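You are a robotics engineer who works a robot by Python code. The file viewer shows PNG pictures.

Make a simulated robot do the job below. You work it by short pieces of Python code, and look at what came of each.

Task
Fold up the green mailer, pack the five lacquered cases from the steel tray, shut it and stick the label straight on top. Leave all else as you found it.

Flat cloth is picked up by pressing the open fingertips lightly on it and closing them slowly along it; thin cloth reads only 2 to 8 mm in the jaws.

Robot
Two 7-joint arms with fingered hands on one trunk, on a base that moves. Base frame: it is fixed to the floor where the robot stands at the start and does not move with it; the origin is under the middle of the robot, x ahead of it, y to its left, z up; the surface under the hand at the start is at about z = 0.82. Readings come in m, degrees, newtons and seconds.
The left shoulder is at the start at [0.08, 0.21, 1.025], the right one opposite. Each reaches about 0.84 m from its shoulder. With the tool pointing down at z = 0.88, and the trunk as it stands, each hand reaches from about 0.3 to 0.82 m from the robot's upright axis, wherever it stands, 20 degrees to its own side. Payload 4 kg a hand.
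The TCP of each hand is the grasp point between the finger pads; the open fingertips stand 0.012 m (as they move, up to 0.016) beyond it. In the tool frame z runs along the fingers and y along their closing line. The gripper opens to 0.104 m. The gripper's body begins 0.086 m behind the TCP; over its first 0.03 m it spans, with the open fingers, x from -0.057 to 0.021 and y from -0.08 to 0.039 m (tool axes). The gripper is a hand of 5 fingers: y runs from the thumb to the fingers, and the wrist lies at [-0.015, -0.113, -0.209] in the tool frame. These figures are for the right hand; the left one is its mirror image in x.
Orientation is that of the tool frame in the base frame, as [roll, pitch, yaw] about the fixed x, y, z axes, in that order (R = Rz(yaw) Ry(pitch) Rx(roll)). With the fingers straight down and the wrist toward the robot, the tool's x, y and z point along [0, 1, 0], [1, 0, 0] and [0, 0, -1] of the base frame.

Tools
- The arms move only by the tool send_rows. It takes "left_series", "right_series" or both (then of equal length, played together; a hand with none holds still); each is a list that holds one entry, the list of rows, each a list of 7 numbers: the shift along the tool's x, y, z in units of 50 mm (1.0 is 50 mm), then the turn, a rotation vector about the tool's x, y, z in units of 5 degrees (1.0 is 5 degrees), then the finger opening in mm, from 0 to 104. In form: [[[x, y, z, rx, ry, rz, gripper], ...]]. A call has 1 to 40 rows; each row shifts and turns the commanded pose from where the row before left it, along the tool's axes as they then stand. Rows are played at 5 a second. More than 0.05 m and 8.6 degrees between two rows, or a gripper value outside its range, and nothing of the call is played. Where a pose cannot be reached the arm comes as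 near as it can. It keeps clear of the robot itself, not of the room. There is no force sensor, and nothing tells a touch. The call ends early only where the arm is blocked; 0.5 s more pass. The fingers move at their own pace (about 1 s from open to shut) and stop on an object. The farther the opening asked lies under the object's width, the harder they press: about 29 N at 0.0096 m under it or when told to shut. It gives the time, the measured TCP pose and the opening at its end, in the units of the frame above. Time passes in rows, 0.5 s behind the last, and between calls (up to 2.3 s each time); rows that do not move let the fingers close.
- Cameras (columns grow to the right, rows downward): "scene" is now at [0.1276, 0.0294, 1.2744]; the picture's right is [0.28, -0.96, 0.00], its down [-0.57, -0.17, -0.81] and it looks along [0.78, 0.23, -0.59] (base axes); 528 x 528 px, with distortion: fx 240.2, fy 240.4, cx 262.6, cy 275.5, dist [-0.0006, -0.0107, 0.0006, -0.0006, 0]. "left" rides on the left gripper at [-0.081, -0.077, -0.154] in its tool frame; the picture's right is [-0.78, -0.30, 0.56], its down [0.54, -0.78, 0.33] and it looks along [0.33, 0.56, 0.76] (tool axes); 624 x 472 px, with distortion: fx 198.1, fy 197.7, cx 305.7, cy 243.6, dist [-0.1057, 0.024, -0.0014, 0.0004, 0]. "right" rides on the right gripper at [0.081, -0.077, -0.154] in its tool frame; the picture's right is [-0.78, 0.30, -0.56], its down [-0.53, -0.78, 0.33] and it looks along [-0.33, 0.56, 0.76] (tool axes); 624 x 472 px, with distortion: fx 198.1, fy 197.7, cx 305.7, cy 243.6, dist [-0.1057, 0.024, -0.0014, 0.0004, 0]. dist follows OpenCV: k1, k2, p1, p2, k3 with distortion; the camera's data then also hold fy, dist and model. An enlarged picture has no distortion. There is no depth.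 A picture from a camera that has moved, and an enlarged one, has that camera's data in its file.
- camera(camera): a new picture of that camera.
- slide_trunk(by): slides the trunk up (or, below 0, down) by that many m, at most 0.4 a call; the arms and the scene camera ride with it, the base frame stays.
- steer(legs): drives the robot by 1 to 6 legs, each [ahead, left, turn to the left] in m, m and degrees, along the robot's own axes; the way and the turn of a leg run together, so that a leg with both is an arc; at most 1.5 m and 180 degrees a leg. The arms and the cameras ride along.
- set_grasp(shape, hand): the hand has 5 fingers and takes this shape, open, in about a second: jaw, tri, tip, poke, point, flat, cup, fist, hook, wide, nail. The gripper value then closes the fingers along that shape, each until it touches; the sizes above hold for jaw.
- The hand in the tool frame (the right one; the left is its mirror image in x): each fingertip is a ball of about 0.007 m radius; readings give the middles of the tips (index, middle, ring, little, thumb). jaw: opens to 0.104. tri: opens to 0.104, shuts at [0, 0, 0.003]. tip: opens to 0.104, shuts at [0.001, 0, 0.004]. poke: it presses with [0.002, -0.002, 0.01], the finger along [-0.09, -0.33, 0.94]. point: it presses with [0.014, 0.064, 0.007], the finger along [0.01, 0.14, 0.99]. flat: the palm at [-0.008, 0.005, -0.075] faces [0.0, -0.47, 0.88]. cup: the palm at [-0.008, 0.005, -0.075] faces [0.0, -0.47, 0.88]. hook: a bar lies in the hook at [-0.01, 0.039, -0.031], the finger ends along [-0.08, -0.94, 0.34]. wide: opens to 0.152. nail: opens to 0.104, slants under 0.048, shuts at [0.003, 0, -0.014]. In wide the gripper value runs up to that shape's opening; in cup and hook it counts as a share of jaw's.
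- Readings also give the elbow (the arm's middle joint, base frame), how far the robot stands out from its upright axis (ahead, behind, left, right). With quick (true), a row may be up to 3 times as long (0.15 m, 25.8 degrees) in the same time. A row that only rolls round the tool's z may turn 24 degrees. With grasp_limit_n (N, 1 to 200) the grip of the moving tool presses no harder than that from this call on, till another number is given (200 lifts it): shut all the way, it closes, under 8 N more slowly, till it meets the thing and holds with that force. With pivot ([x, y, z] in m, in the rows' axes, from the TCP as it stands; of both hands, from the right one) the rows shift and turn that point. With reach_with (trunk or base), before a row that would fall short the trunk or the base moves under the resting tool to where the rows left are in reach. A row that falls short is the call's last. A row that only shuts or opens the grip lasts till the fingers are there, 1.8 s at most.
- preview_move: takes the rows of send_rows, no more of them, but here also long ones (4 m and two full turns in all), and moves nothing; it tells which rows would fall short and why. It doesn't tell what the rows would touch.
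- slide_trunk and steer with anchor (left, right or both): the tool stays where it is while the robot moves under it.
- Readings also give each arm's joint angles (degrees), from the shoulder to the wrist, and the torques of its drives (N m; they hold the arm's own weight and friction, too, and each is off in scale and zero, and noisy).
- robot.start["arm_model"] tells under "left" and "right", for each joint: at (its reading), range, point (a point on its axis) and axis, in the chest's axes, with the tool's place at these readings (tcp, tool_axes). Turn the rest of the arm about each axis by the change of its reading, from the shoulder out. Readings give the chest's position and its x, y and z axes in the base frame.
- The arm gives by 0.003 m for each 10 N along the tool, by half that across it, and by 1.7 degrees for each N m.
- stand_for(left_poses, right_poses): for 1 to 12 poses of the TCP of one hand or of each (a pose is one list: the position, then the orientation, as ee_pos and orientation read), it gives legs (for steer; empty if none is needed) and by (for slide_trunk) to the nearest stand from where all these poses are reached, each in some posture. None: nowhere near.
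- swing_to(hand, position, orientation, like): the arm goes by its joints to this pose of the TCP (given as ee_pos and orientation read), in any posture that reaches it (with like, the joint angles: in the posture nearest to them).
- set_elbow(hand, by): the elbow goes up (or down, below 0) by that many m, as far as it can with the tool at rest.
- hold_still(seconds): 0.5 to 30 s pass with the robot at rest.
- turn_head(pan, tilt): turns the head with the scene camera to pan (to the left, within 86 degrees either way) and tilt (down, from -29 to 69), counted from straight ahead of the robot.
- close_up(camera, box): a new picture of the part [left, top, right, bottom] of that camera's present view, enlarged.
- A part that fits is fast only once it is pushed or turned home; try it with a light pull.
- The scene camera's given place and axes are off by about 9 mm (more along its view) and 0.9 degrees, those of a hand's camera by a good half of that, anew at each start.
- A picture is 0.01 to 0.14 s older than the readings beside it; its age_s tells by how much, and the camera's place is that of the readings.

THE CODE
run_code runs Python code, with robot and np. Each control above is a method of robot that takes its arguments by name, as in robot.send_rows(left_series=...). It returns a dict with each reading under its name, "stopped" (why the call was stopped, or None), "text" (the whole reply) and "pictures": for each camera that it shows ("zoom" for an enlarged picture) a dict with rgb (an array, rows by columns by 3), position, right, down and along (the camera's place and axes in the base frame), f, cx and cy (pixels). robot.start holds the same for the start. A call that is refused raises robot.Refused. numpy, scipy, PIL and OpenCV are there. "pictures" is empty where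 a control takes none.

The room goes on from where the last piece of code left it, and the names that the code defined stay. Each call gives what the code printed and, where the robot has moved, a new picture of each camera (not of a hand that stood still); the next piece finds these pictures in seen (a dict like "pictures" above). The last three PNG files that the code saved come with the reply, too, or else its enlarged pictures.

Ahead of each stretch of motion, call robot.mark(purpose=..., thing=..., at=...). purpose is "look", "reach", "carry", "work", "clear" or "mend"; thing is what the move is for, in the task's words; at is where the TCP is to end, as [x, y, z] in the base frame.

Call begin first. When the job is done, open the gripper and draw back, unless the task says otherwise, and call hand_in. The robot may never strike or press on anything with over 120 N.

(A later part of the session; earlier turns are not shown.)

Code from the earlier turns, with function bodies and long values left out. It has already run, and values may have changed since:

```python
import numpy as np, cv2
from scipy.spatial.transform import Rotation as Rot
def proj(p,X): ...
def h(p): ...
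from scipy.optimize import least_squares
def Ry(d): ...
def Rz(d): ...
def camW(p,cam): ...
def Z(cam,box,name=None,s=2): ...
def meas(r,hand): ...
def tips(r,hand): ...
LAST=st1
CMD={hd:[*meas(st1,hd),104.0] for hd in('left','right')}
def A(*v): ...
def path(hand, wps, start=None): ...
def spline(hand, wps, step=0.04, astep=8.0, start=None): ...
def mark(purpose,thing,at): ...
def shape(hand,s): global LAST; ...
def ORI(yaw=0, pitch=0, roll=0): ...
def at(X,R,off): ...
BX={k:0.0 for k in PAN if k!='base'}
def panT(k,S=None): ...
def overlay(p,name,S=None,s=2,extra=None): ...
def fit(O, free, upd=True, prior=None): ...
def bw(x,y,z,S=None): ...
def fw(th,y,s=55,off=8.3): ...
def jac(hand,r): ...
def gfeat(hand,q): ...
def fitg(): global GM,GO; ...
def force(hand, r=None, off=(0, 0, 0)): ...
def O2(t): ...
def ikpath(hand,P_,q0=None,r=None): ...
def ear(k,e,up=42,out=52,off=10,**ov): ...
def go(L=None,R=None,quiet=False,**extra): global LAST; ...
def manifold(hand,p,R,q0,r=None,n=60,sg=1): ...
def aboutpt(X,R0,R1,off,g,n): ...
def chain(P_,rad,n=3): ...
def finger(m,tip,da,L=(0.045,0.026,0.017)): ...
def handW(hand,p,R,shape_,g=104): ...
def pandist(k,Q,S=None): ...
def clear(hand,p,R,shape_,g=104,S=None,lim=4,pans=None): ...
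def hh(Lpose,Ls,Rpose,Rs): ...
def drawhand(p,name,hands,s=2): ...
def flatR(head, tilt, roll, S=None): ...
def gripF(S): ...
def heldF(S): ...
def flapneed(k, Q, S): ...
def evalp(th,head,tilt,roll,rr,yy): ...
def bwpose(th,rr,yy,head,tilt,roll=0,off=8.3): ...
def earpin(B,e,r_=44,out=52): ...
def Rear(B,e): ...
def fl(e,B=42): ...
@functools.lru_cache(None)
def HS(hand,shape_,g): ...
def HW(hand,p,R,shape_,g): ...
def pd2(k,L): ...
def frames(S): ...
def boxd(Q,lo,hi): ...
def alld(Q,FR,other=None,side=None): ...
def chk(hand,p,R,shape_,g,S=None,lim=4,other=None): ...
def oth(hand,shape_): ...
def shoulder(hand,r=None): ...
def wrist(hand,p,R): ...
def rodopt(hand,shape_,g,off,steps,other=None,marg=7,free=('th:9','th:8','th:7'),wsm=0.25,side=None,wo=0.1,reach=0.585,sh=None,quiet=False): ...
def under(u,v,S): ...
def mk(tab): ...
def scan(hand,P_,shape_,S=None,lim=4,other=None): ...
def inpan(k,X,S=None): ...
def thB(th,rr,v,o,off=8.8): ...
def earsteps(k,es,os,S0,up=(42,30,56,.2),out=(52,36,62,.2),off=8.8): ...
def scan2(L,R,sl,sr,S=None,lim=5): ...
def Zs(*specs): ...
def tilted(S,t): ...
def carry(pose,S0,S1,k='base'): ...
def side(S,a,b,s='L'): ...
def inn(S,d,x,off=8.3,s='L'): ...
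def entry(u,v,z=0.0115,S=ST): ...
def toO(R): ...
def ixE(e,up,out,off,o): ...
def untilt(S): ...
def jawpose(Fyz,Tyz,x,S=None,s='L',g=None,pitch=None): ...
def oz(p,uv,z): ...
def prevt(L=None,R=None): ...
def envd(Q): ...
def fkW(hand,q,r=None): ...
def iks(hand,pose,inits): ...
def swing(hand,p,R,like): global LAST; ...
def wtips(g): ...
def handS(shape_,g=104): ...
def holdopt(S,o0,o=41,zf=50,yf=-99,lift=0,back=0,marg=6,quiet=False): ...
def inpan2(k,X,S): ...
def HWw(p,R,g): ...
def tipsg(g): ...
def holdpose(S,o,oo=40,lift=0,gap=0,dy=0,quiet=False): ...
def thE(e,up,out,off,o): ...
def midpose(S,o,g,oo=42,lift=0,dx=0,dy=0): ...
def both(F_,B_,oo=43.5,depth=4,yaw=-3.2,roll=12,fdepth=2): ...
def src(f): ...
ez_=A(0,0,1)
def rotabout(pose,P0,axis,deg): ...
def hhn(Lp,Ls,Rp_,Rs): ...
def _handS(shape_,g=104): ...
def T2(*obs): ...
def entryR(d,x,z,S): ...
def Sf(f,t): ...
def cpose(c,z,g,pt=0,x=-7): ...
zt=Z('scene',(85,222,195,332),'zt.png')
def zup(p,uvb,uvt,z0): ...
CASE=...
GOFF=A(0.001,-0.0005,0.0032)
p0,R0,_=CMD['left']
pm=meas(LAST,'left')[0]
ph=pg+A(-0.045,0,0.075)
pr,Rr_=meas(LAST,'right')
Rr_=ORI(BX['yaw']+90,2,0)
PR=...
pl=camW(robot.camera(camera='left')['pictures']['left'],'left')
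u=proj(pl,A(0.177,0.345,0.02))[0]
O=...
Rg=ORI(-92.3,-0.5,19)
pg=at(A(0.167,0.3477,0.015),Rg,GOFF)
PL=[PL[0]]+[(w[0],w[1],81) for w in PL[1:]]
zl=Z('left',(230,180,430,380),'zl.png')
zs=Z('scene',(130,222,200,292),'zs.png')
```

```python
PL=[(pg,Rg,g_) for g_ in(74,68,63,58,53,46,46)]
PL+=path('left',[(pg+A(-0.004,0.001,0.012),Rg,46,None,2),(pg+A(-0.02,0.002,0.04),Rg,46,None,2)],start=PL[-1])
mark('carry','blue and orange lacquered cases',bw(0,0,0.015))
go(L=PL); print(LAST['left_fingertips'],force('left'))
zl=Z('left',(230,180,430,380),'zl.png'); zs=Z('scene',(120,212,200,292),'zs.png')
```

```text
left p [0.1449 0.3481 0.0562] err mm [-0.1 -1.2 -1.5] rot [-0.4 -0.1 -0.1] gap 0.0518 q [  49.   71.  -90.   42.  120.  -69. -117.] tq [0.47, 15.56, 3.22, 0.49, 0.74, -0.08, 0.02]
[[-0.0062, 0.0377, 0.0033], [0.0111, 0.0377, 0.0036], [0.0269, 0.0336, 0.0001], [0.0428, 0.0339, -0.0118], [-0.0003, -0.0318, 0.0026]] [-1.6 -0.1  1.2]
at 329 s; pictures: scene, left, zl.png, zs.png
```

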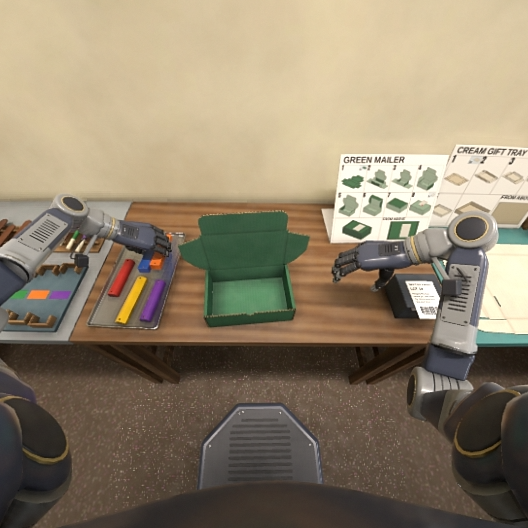

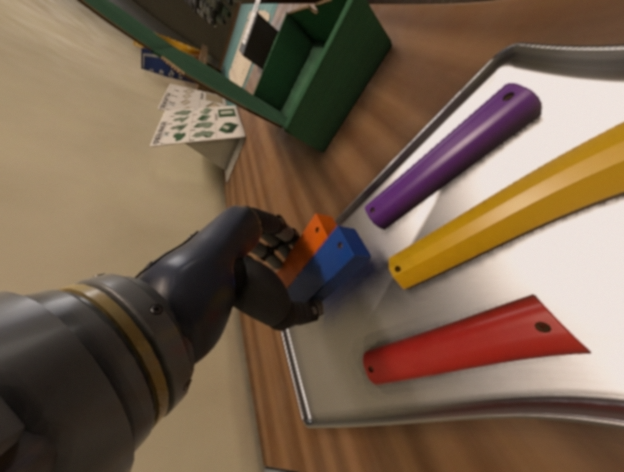

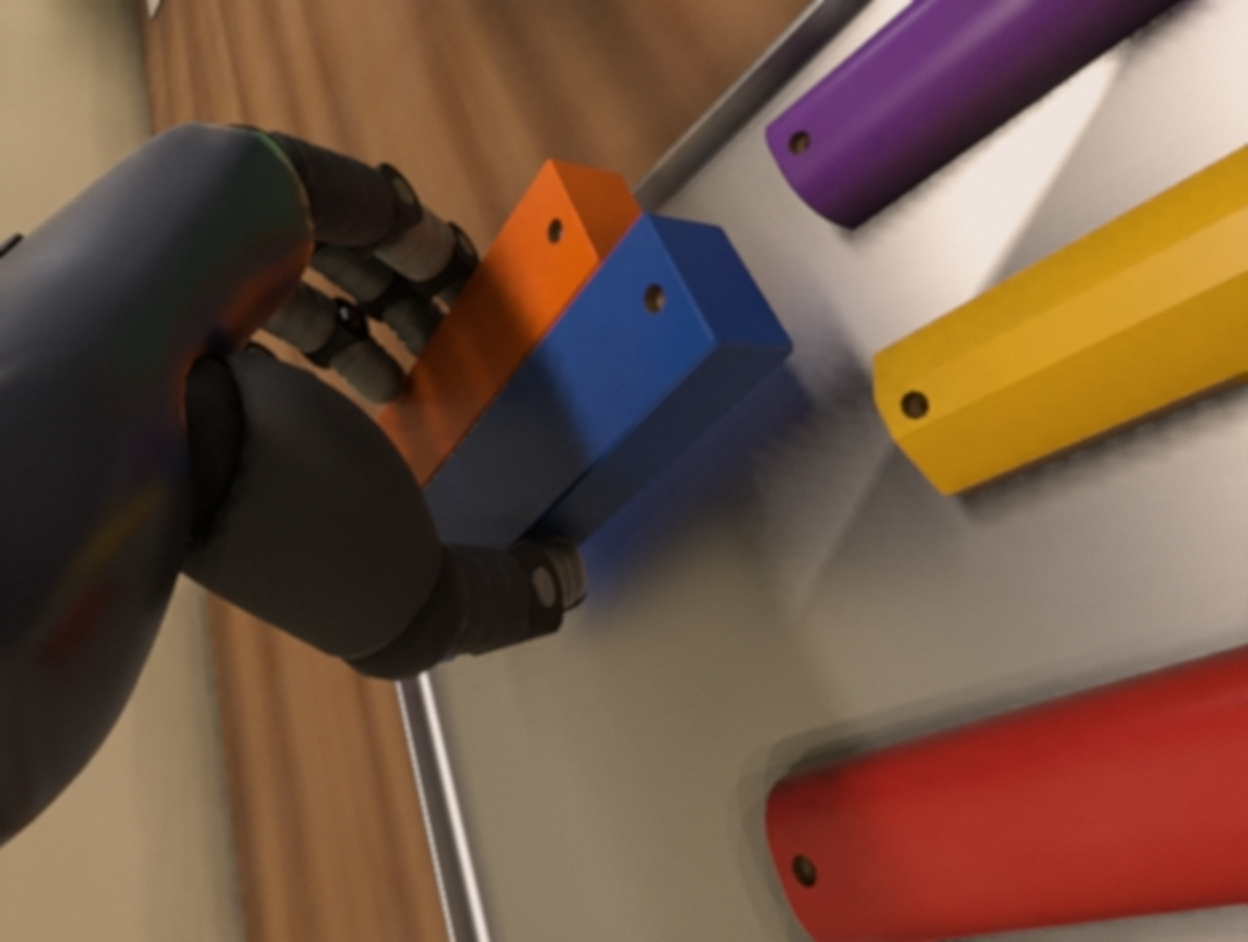

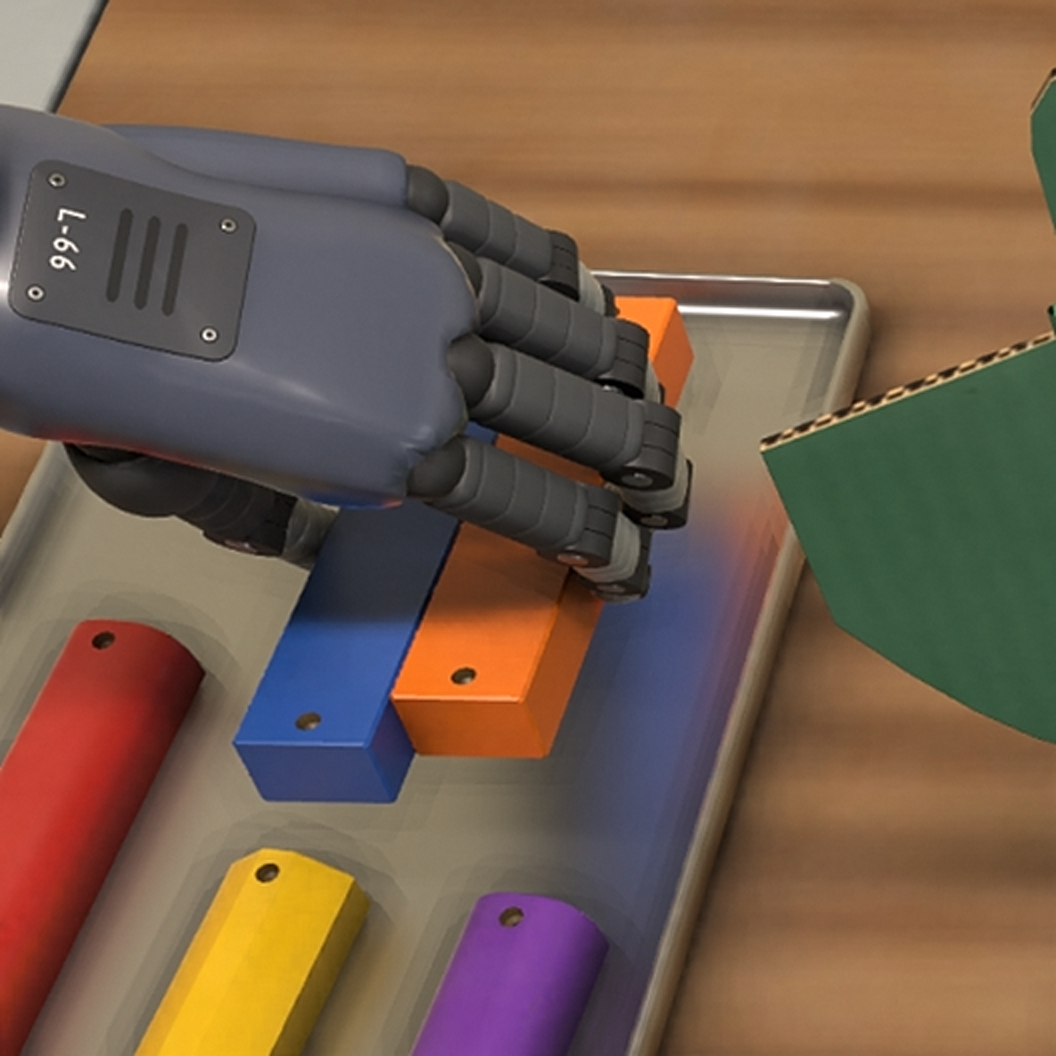

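```python
def fitobj(obs,x0):
    def f(v):
        R=Rot.from_euler('xyz',v[3:],degrees=True).as_matrix(); out=[]
        for o in obs:
            p,uv,X=o[:3]; Xw=v[:3]+R@A(*X)/1000; u=proj(p,Xw)[0]; e=u-h(uv); sc=1000*np.linalg.norm(Xw-p['position'])/p['f']
            if len(o)>3:
                d=proj(p,v[:3]+R@A(*o[3])/1000)[0]-u; d/=np.linalg.norm(d); out+=[(e[0]*d[1]-e[1]*d[0])*sc,0]
            else: out+=list(e*sc)
        return np.array(out)
    s=least_squares(f,x0,x_scale=[.001]*3+[1]*3); print(s.x[:3].round(4),s.x[3:].round(1),'res',np.linalg.norm(s.fun.reshape(-1,2),axis=1).round(1))
    return s.x[:3],Rot.from_euler('xyz',s.x[3:],degrees=True).as_matrix()
w,hh_=14.6,8.8
# pair frame: origin at the middle between both cases' centres; orange is y<0, shifted +6.6, blue -6.6
xo,xb=6.6-70.3,-6.6-70
obs=[(zs,(522,698),(xo,-2*w,hh_)),(zl,(550,161),(xo,-2*w,hh_)),(zs,(548,756),(xo,-2*w,-hh_)),(zl,(621,176),(xo,-2*w,-hh_)),(zs,(391,697),(xo,0,hh_)),
 (zs,(234,743),(xb,2*w,hh_)),(zl,(716,343),(xb,2*w,hh_)),(zs,(264,800),(xb,2*w,-hh_)),(zl,(792,349),(xb,2*w,-hh_)),(zs,(364,743),(xb,0,hh_)),(zl,(647,213),(xb,0,hh_)),(zs,(396,801),(xb,0,-hh_)),(zl,(719,226),(xb,0,-hh_)),
 (zs,(674,298),(xo+140.6,-2*w,hh_)),(zs,(692,354),(xo+140.6,-2*w,-hh_)),(zl,(523,535),(0,2*w,hh_),(10,2*w,hh_)),(zl,(402,392),(0,-2*w,hh_),(10,-2*w,hh_)),(zl,(428,483),(0,0,hh_),(10,0,hh_)),(zl,(582,541),(0,2*w,-hh_),(10,2*w,-hh_))]
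po,Ro=fitobj(obs,[0.155,0.348,0.05,0,5,-2])
pm,Rm=meas(LAST,'left'); OBJ=(Rm.T@(po-pm),Rm.T@Ro); print(OBJ[0],[(Ro.T@(t-po)*1000).round(1) for t in tips(LAST,'left')])
```

```text
[0.152  0.3447 0.0519] [ 0.5  6.8 -0.7] res [2.  0.1 1.4 1.5 2.1 0.9 1.1 0.3 1.4 1.8 1.6 0.2 2.  0.9 0.4 0.5 1.  0.4 0.4]
[0.0055 0.0031 0.0064] [array([-12.8, -34.3,  -2.2]), array([  2.9, -34.7,   5.1]), array([ 15.7, -30.9,  15.2]), array([ 24.8, -31.4,  32.8]), array([-5.9, 35.1,  0.8])]
at 329 s; pictures: none, as the robot has not moved
```

```python
def objsph(L,W_,H=17.6):
    r=H/2; return np.array([[x/1000,y/1000,0,r/1000] for x in np.linspace(-L/2+r*.6,L/2-r*.6,12) for y in np.linspace(-W_/2+r*.8,W_/2-r*.8,3 if W_>40 else 2)])
def held(po,Ro,OBJ): R=Ro@OBJ[1].T; return po-R@OBJ[0],R
def scano(P_,OBJ,Q0,shape_='jaw',lim=8,g=None):
    FR=frames(BX)
    for i,(p,R,g_) in enumerate(P_):
        Q=np.hstack([(Q0[:,:3]@OBJ[1].T+OBJ[0])@R.T+p,Q0[:,3:]]); a=' '.join('%s %.0f'%(k,d.min()) for k,d in alld(Q,FR).items() if d.min()<lim)
        b=chk('left',p,R,shape_,g or g_,lim=lim,other=oth('right','jaw'))
        if a or b: print(i,p.round(3),'obj:',a,'| hand:',b)
Qp=objsph(154,58.4)
Rb=Rz(BX['yaw']+90); pb=bw(-0.003,0.004,0.002+0.00125+0.0088)
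pP,RP=held(pb,Rb,OBJ); print(pP,toO(RP),chk('left',pP,RP,'jaw',68,lim=25))
def via(x,y,z,yaw,pt=0): return (*held(A(x,y,z),Rz(yaw)@Ry(pt),OBJ),46)
PL=spline('left',[via(0.06,0.345,0.09,5,4),via(-0.03,0.30,0.11,30,2),via(-0.045,0.18,0.115,70),via(-0.015,0.075,0.108,90),via(pb[0]-0.003,pb[1],0.075,BX['yaw']+90),via(pb[0],pb[1],0.03,BX['yaw']+90)],step=0.032,astep=6)
PL+=path('left',[(pP+0.003*ez_,RP,46,0.008)],start=PL[-1])
scano(PL,OBJ,Qp,g=56,lim=12); print(len(PL),prevt(L=PL))
```

```text
[0.0001 0.0488 0.0154] (np.float64(3.1356636151989608), np.float64(0.19746165330375967), np.float64(25.916127797234473)) f0:9-base -0 th:9-F 17 f0:3-B 16 f2:3-lid 20 f0:9-table 3
21 [0.    0.049 0.026] obj: base 10 | hand: f0:9-base 10
22 [0.    0.049 0.018] obj: base 3 table 6 | hand: f0:9-base 3 f0:9-table 6
23 every row is in reach
at 329 s; pictures: scene
```

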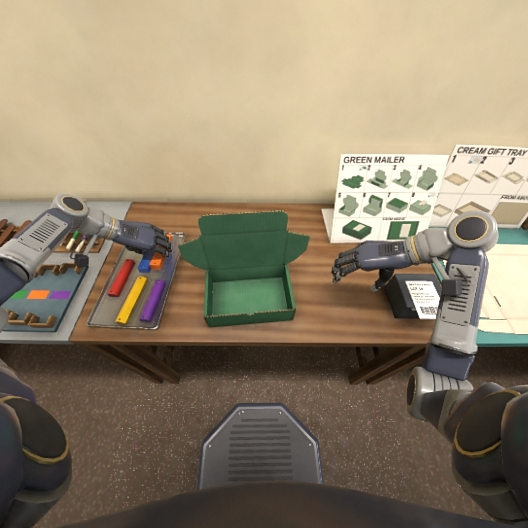

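```python
pb=bw(0.004,0.002,0.002+0.00125+0.0088); pP,RP=held(pb,Rb,OBJ)
PL=spline('left',[via(0.06,0.345,0.09,5,4),via(-0.03,0.30,0.11,30,2),via(-0.045,0.18,0.115,70),via(-0.015,0.075,0.108,90),via(pb[0]-0.004,pb[1],0.075,BX['yaw']+90),via(pb[0],pb[1],0.028,BX['yaw']+90)],step=0.032,astep=6)
PL+=path('left',[(pP-0.0005*ez_,RP,46,0.006)],start=PL[-1])
scano(PL,OBJ,Qp,g=56,lim=8)
mark('carry','blue and orange lacquered cases',pP)
go(L=PL); print(force('left'),LAST['left_fingertips'])
zl=Z('left',(200,150,460,400),'zl.png'); zs=Z('scene',(195,255,315,335),'zs.png')
```

```text
22 [0.007 0.047 0.02 ] obj: base 5 | hand: f0:9-base 4 f0:9-table 8
23 [0.007 0.047 0.015] obj: base -1 table 3 | hand: f0:9-base -1 f0:9-table 2
left p [0.0056 0.0449 0.0176] err mm [-1.7 -2.5  2.7] rot [-0.4 -0.4  0. ] gap 0.0519 q [  -1.   37.  -71.   80.   -9. -101.   59.] tq [0.24, 8.58, 1.32, 2.16, -0.55, 0.0, 0.07]
[ 1.  -0.2 -4.4] [[-0.006, 0.0371, 0.0047], [0.0113, 0.0367, 0.0034], [0.0269, 0.0316, -0.0004], [0.0428, 0.0339, -0.0118], [-0.0003, -0.0318, 0.0026]]
at 334 s; pictures: scene, left, zl.png, zs.png
```

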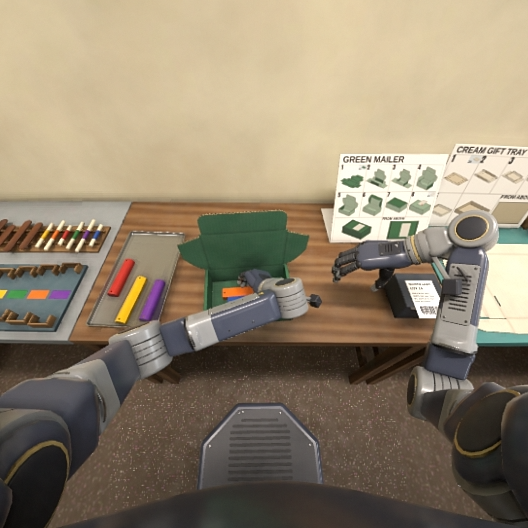

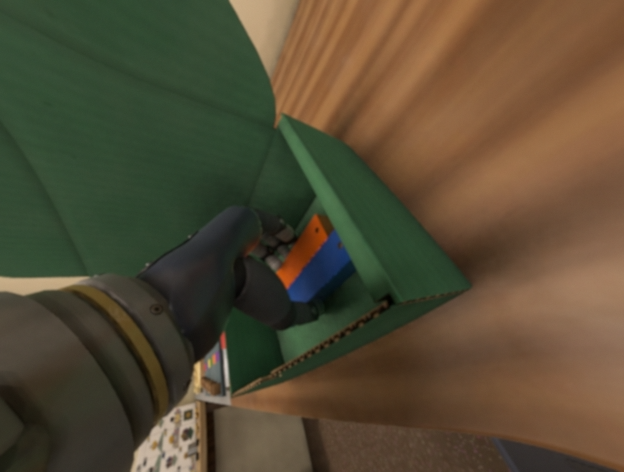

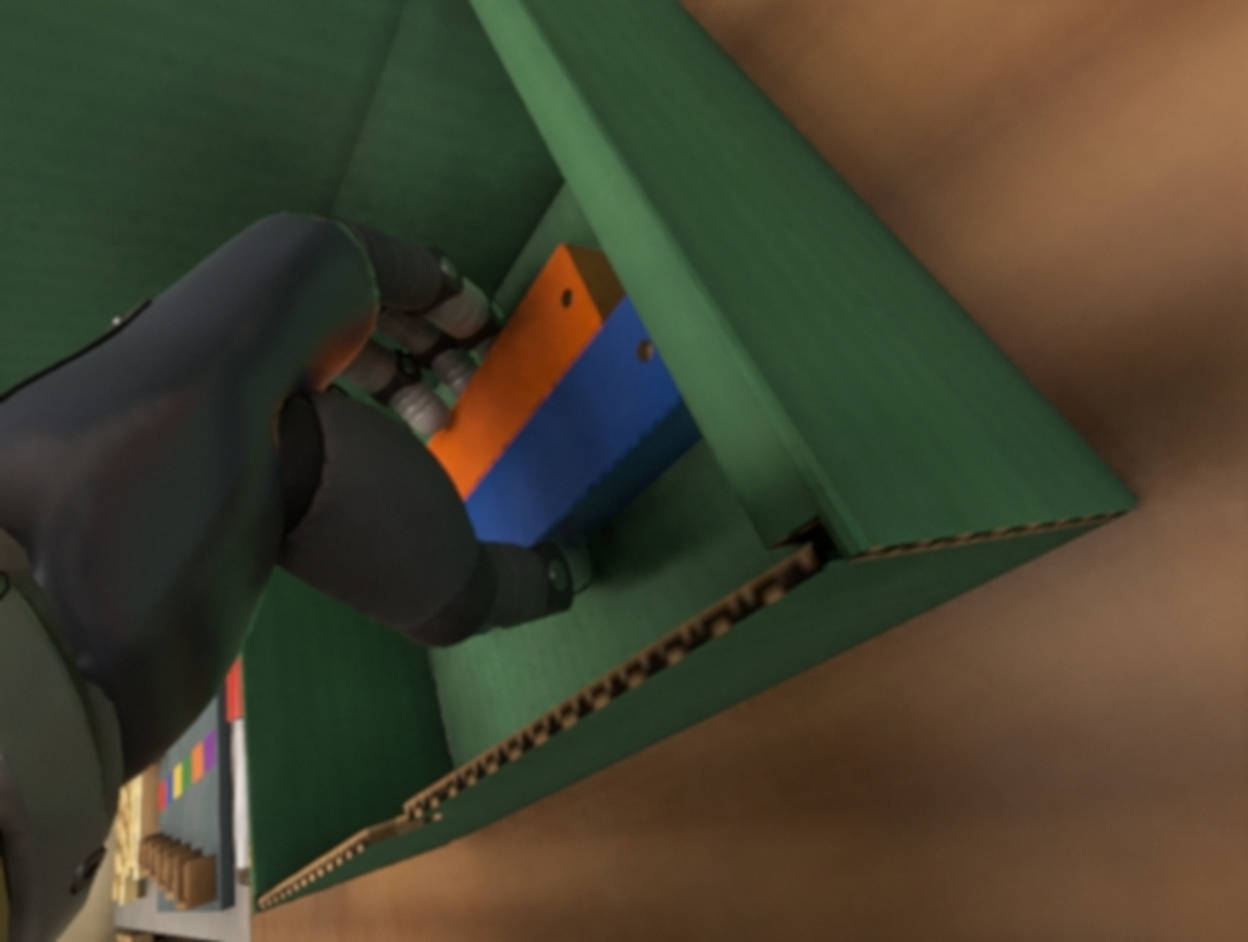

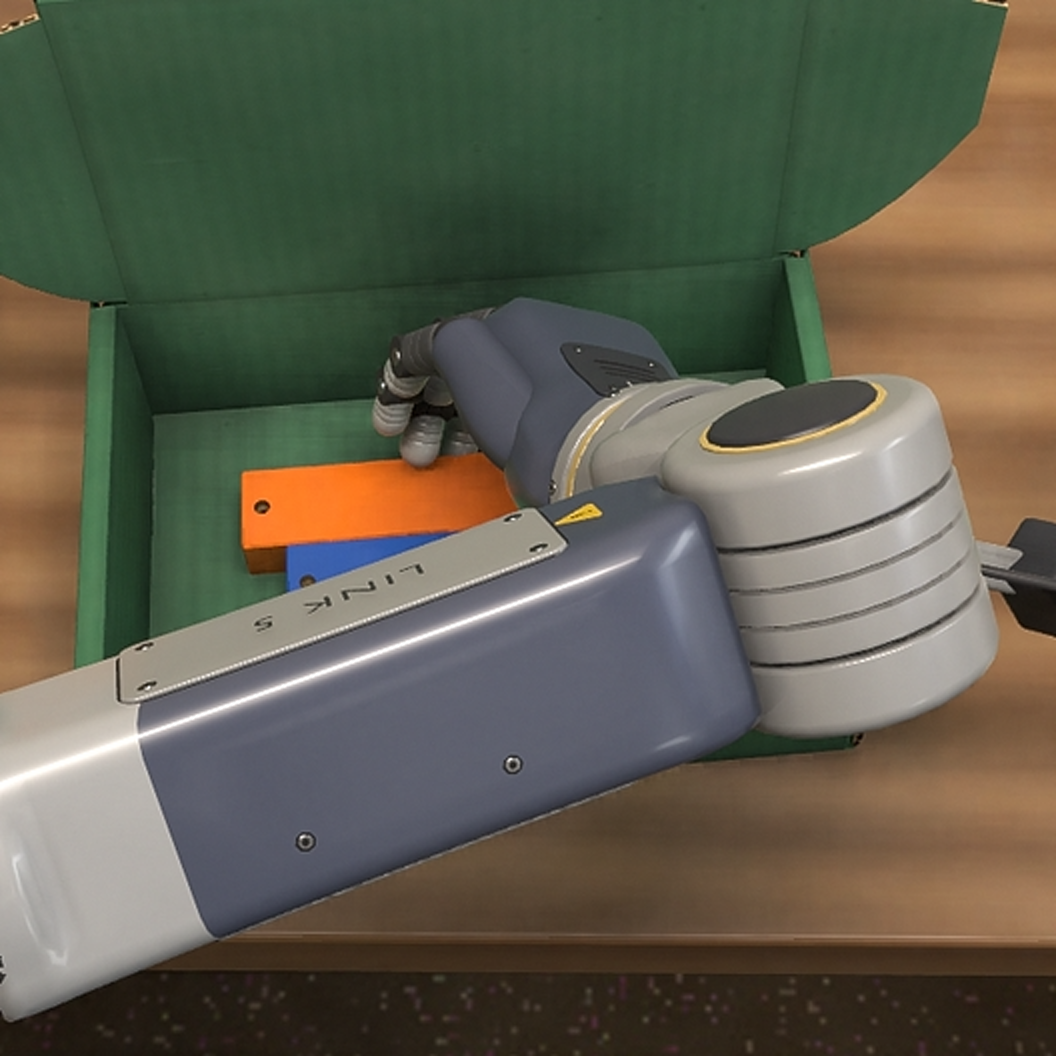

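```python
# hand-camera-corrected case centres
CASE.update(red=(0.0855,0.4512,-6.4,0.130),yellow=(0.006,0.3965,-8.4,0.150),purple=(0.003,0.3345,-7.2,0.130))
GT=A(0,-0.0005,0.0032)
for roll,pt in((10,-2),(12,-2),(14,-2)):
    R=ORI(-96.4,pt,roll); p=at(A(0.083,0.4515,0.0135),R,GT); print(roll,np.linalg.norm(wrist('left',p,R)-shoulder('left')))
Rg=ORI(-96.4,-2,13); pg=at(A(0.083,0.4515,0.0135),Rg,GT); ph=pg+A(-0.035,-0.01,0.065)
p0=meas(LAST,'left')[0]
PL=[(p0,RP,60),(p0+0.001*ez_,RP,68)]
PL+=spline('left',[(p0+A(0,0,0.03),RP,68),(p0+A(-0.012,0.01,0.09),ORI(-2,0,20),68),(A(-0.045,0.17,0.125),ORI(-35,0,14),65),(A(-0.02,0.33,0.11),ORI(-78,-1,13),60),(ph,Rg,60)],step=0.04,astep=7,start=PL[-1])
scan2(PL,None,'jaw','jaw',lim=8); print(len(PL),prevt(L=PL))
mark('reach','red lacquered case',ph)
go(L=PL); shape('left','tri')
zs=Z('scene',(195,255,315,335),'zs.png'); zl=Z('left',(230,180,530,410),'zl.png')
```

```text
10 0.5876121061286121
12 0.5827505760402838
14 0.578061246668828
0 L [0.006 0.045 0.018] f0:9-base 2 f0:9-table 5 | R [-0.031 -0.21   0.15 ]  | hh 46
1 L [0.006 0.045 0.019] f0:9-base 3 f0:9-table 6 | R [-0.031 -0.21   0.15 ]  | hh 45
19 every row is in reach
left p [0.0467 0.4423 0.0818] err mm [-0.5  1.4  0.2] rot [-0.3  0.   0.2] gap 0.0614 q [  64.   66.  -72.   51.   97.  -91. -117.] tq [0.48, 13.69, 2.94, 1.76, 0.62, -0.24, 0.04]
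left tri 0.0971 [[-0.0081, 0.0569, 0.0034], [0.0088, 0.059, 0.0037], [0.0248, -0.0082, -0.0521], [0.0358, -0.0095, -0.0588], [0.0002, -0.0589, 0.0019]]
at 342 s; pictures: scene, left, zs.png, zl.png
```

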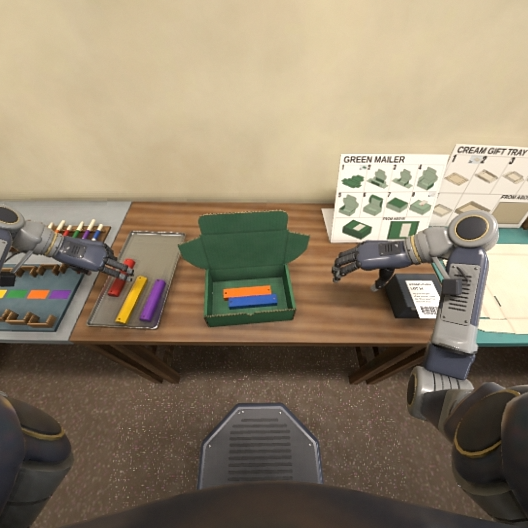

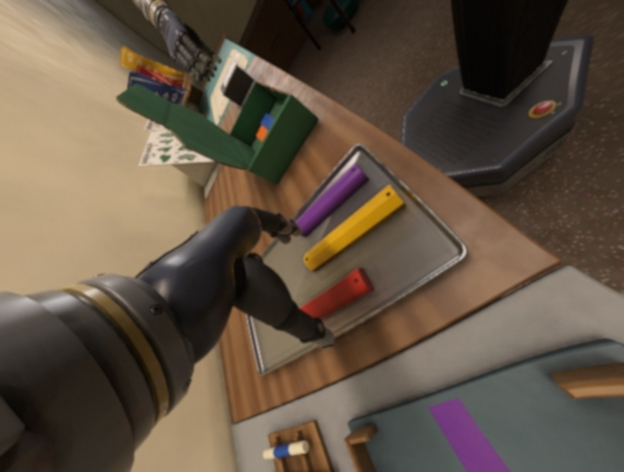

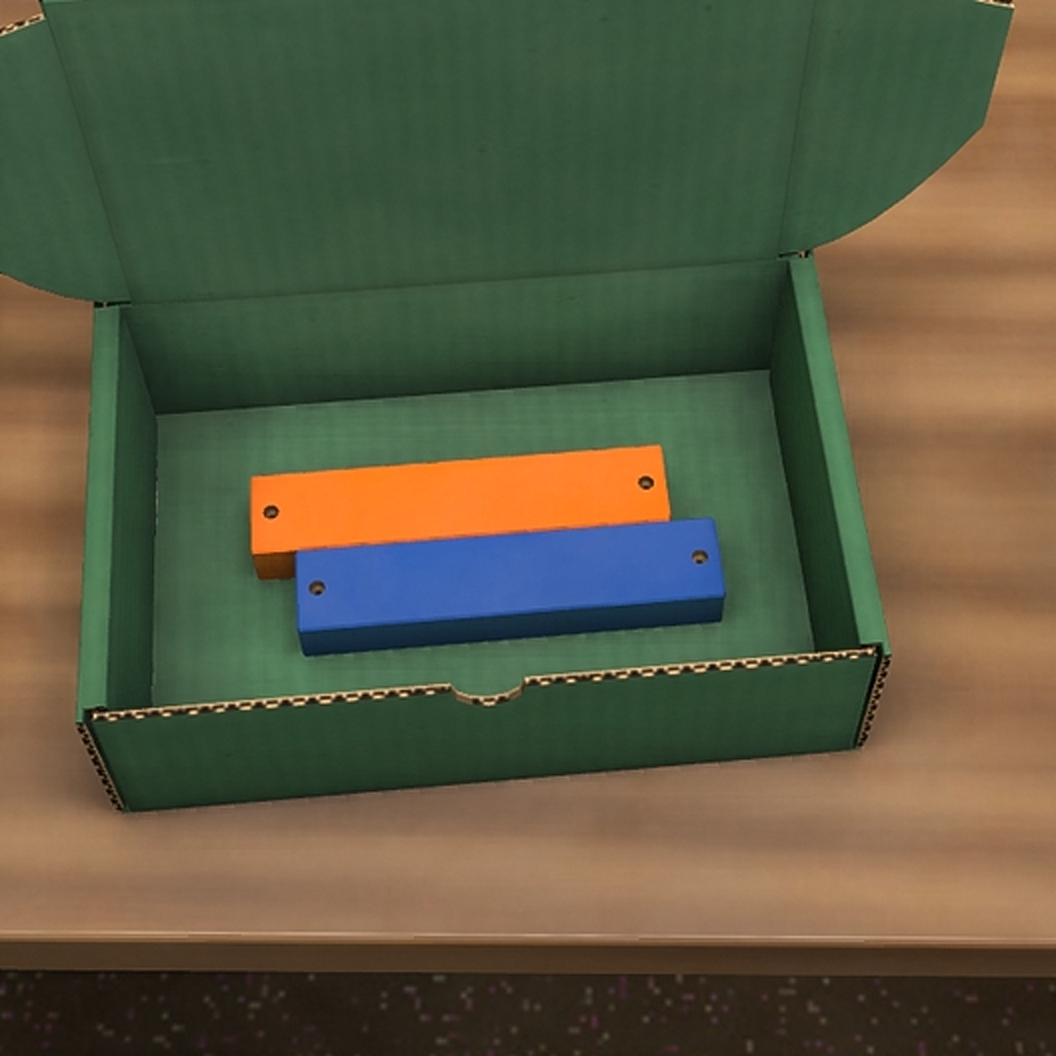

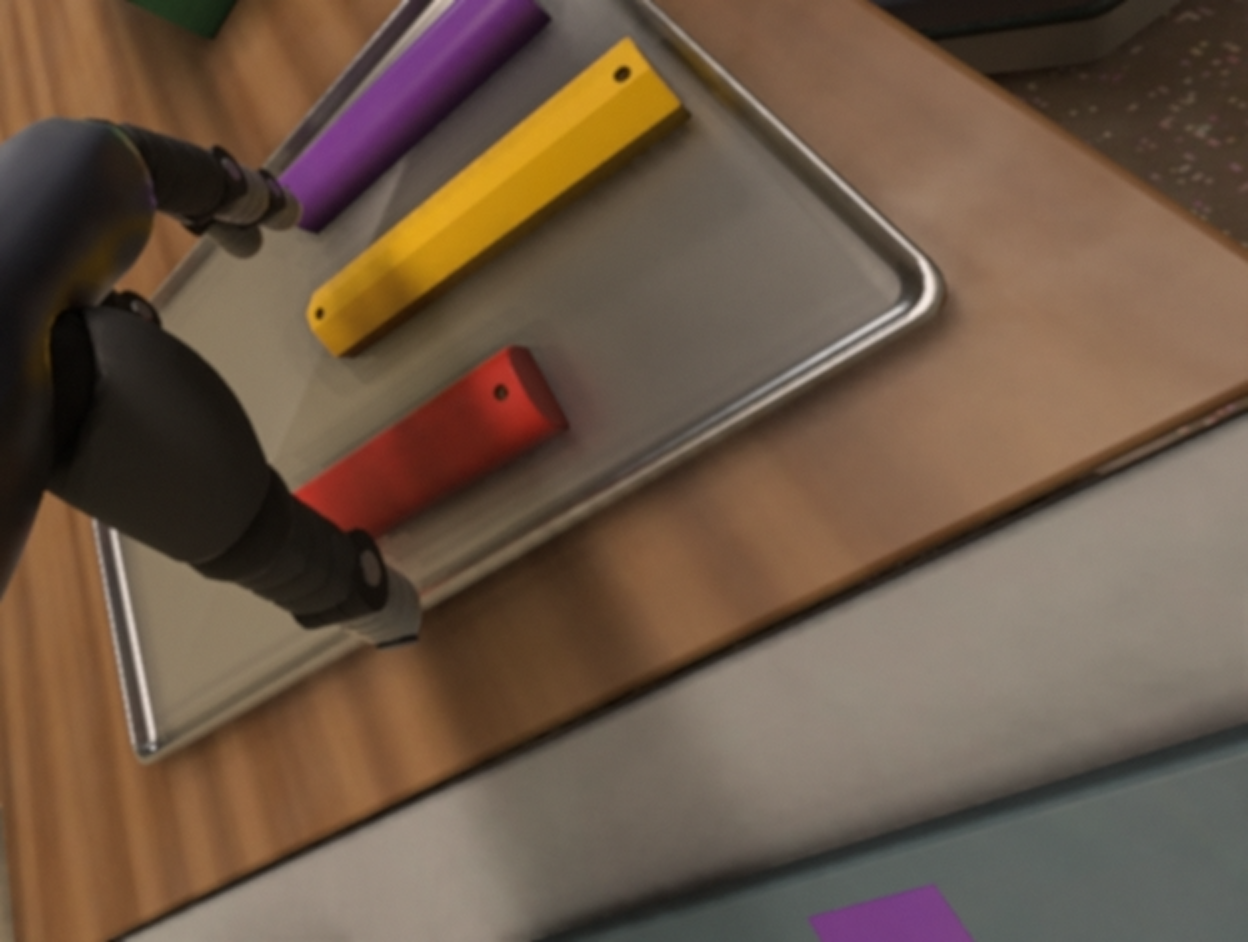

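```python
X,e=T2((zt,(266,661)),(zl,(501,393))); print(X,e,oz(zl,(501,393),0.0215),'rim',[oz(zl,u,0.011)[:2].round(4) for u in((560,533),(430,603),(330,655))],'yel',oz(zl,(622,74),0.0215),oz(zl,(319,314),0.0215))
print([inpan('base',oz(zs,u,0.021)) for u in((251,477),(661,446),(724,596),(300,630))])
a=oz(zl,(501,393),0.0215); b=A(0.1434,0.4447,0.0215); c=(a+b)/2; yw=np.degrees(np.arctan2(*(b-a)[1::-1])); print(c,yw)
Rg=ORI(yw-90,-1,12); pg=at(A(c[0]-0.001,c[1]-0.0008,0.0135),Rg,GT)
PL=spline('left',[(pg+A(-0.010,-0.002,0.035),Rg,45),(pg+A(-0.001,0,0.014),Rg,38),(pg,Rg,38)],step=0.016,start=(CMD['left'][0],CMD['left'][1],104))
gs=[75,52,42,38,38,38]; PL=[(w[0],w[1],gs[min(i,5)]) for i,w in enumerate(PL)]; print(len(PL),[round(w[0][2],3) for w in PL],prevt(L=PL))
```

```text
[0.027  0.4566 0.023 ] [1.2 1.2] [0.0264 0.4564 0.0215] rim [array([0.0393, 0.4961]), array([0.0934, 0.4918]), array([0.1448, 0.4872])] yel [-0.0621  0.405   0.0215] [0.0743 0.3846 0.0215]
[array([33.4, 74.7, 19. ]), array([ 33.3, -65.2,  19. ]), array([-26. , -79.1,  19. ]), array([-25.9,  59.4,  19. ])]
[0.0849 0.4505 0.0215] -5.693469036613766
5 [np.float64(0.071), np.float64(0.059), np.float64(0.046), np.float64(0.032), np.float64(0.017)] every row is in reach
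at 344 s; pictures: scene
```

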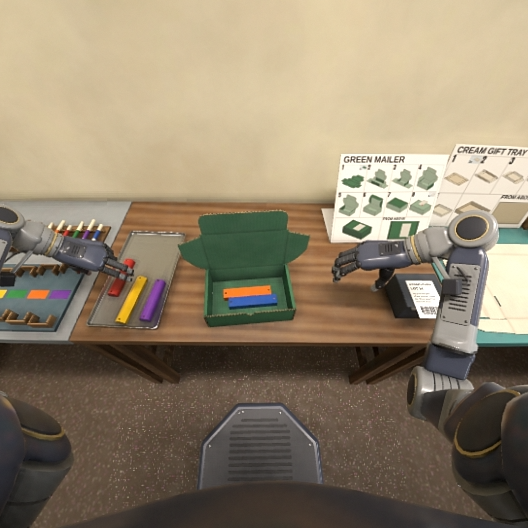

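```python
PL=spline('left',[(pg+A(-0.010,-0.002,0.035),Rg,45),(pg+A(-0.001,0,0.014),Rg,38),(pg,Rg,38)],step=0.012,start=(CMD['left'][0],CMD['left'][1],104))
gs=[72,50,41,39,39,39,39,39]; PL=[(w[0],w[1],gs[i]) for i,w in enumerate(PL)]
PL+=[(pg,Rg,39),(pg,Rg,30),(pg,Rg,18),(pg,Rg,18)]
mark('reach','red lacquered case',pg)
go(L=PL); print(LAST['left_fingertips'],tips(LAST,'left').round(4))
PL=spline('left',[(pg+A(-0.002,-0.001,0.015),Rg,18),(pg+A(-0.025,-0.03,0.06),Rg,18)],step=0.02)
mark('carry','red lacquered case',bw(0.005,-0.03,0.03))
go(L=PL)
zl=Z('left',(230,180,430,380),'zl.png'); zs=Z('scene',(90,212,190,312),'zs.png')
```

```text
left p [0.0835 0.447  0.0187] err mm [ 0.3 -2.2  2.1] rot [-0.4 -0.6 -0.5] gap 0.024 q [  49.   66.  -68.   23.   98.  -88. -132.] tq [0.82, 13.24, 0.34, 0.25, -0.3, 0.32, -0.03]
[[-0.0085, 0.0202, 0.0039], [0.0087, 0.0191, 0.0035], [0.0252, -0.0063, -0.0638], [0.0371, -0.0058, -0.0706], [-0.0003, -0.0173, 0.0016]] [[0.074  0.4278 0.0128]
 [0.0907 0.4271 0.017 ]
 [0.0947 0.4514 0.0865]
 [0.1047 0.4497 0.0958]
 [0.0854 0.4643 0.0173]]
left p [0.0579 0.4194 0.0763] err mm [-0.2  0.2 -0.3] rot [-0.  -0.4 -0.1] gap 0.0172 q [  61.   65.  -72.   51.   97.  -90. -115.] tq [0.19, 13.83, 2.83, 1.69, 0.7, -0.33, 0.06]
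at 348 s; pictures: scene, left, zl.png, zs.png
```

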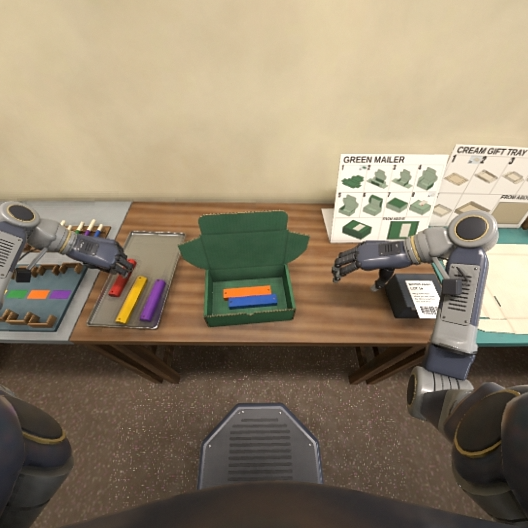

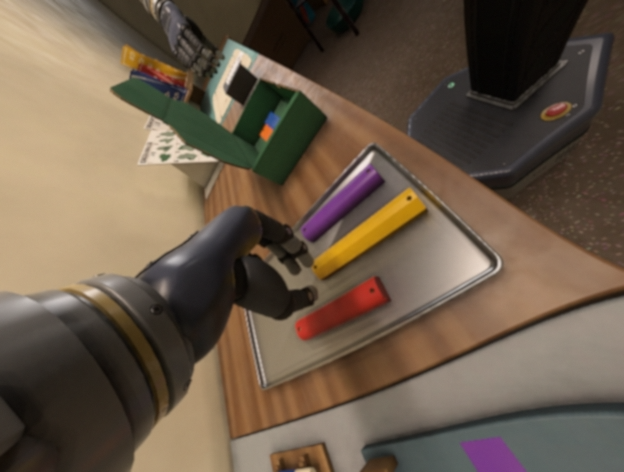

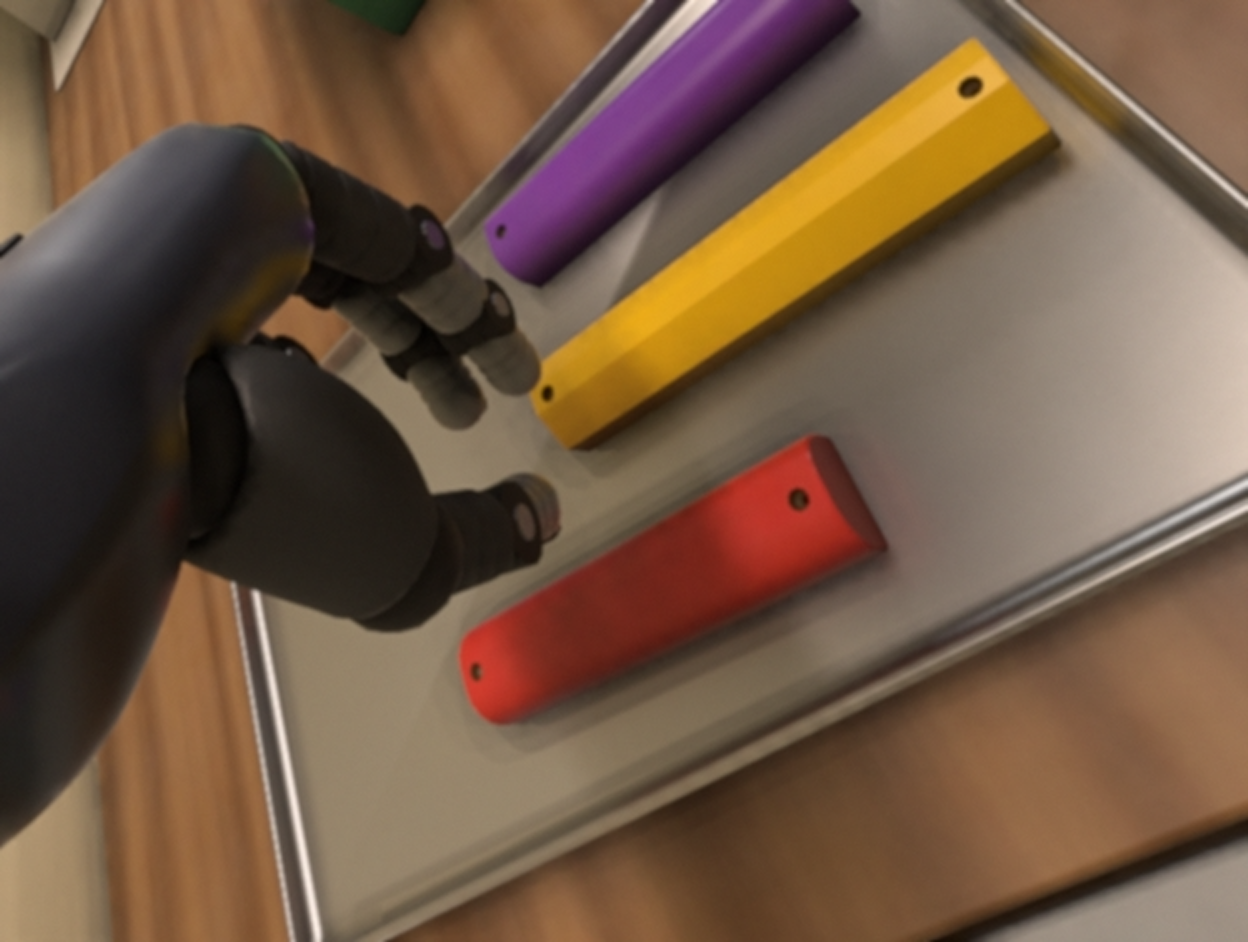

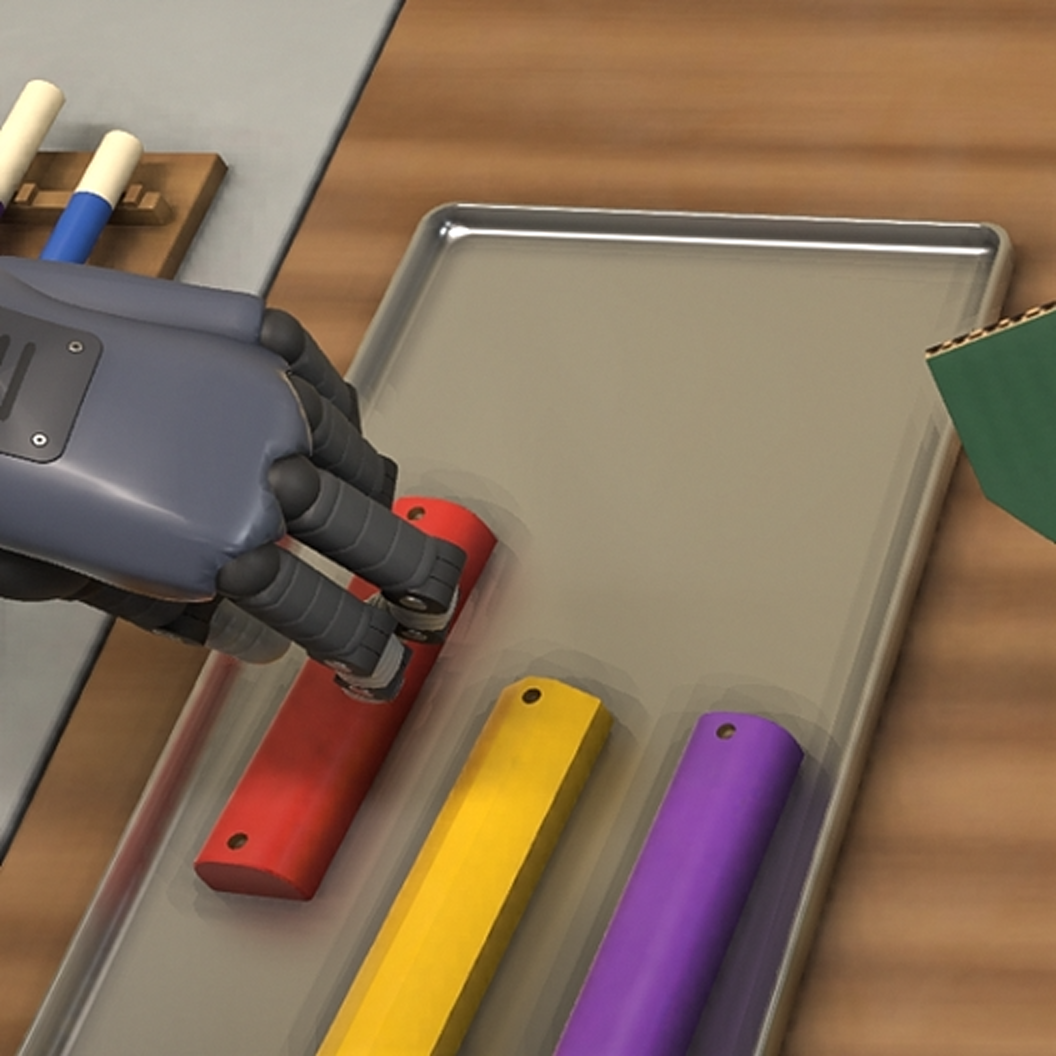

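```python
z1=Z('scene',(104,286,124,302),'z1.png'); z2=Z('scene',(112,308,158,328),'z2.png')
z3=Z('left',(335,255,395,310),'z3.png')
```

```text
at 348 s; pictures: z1.png, z2.png, z3.png
```

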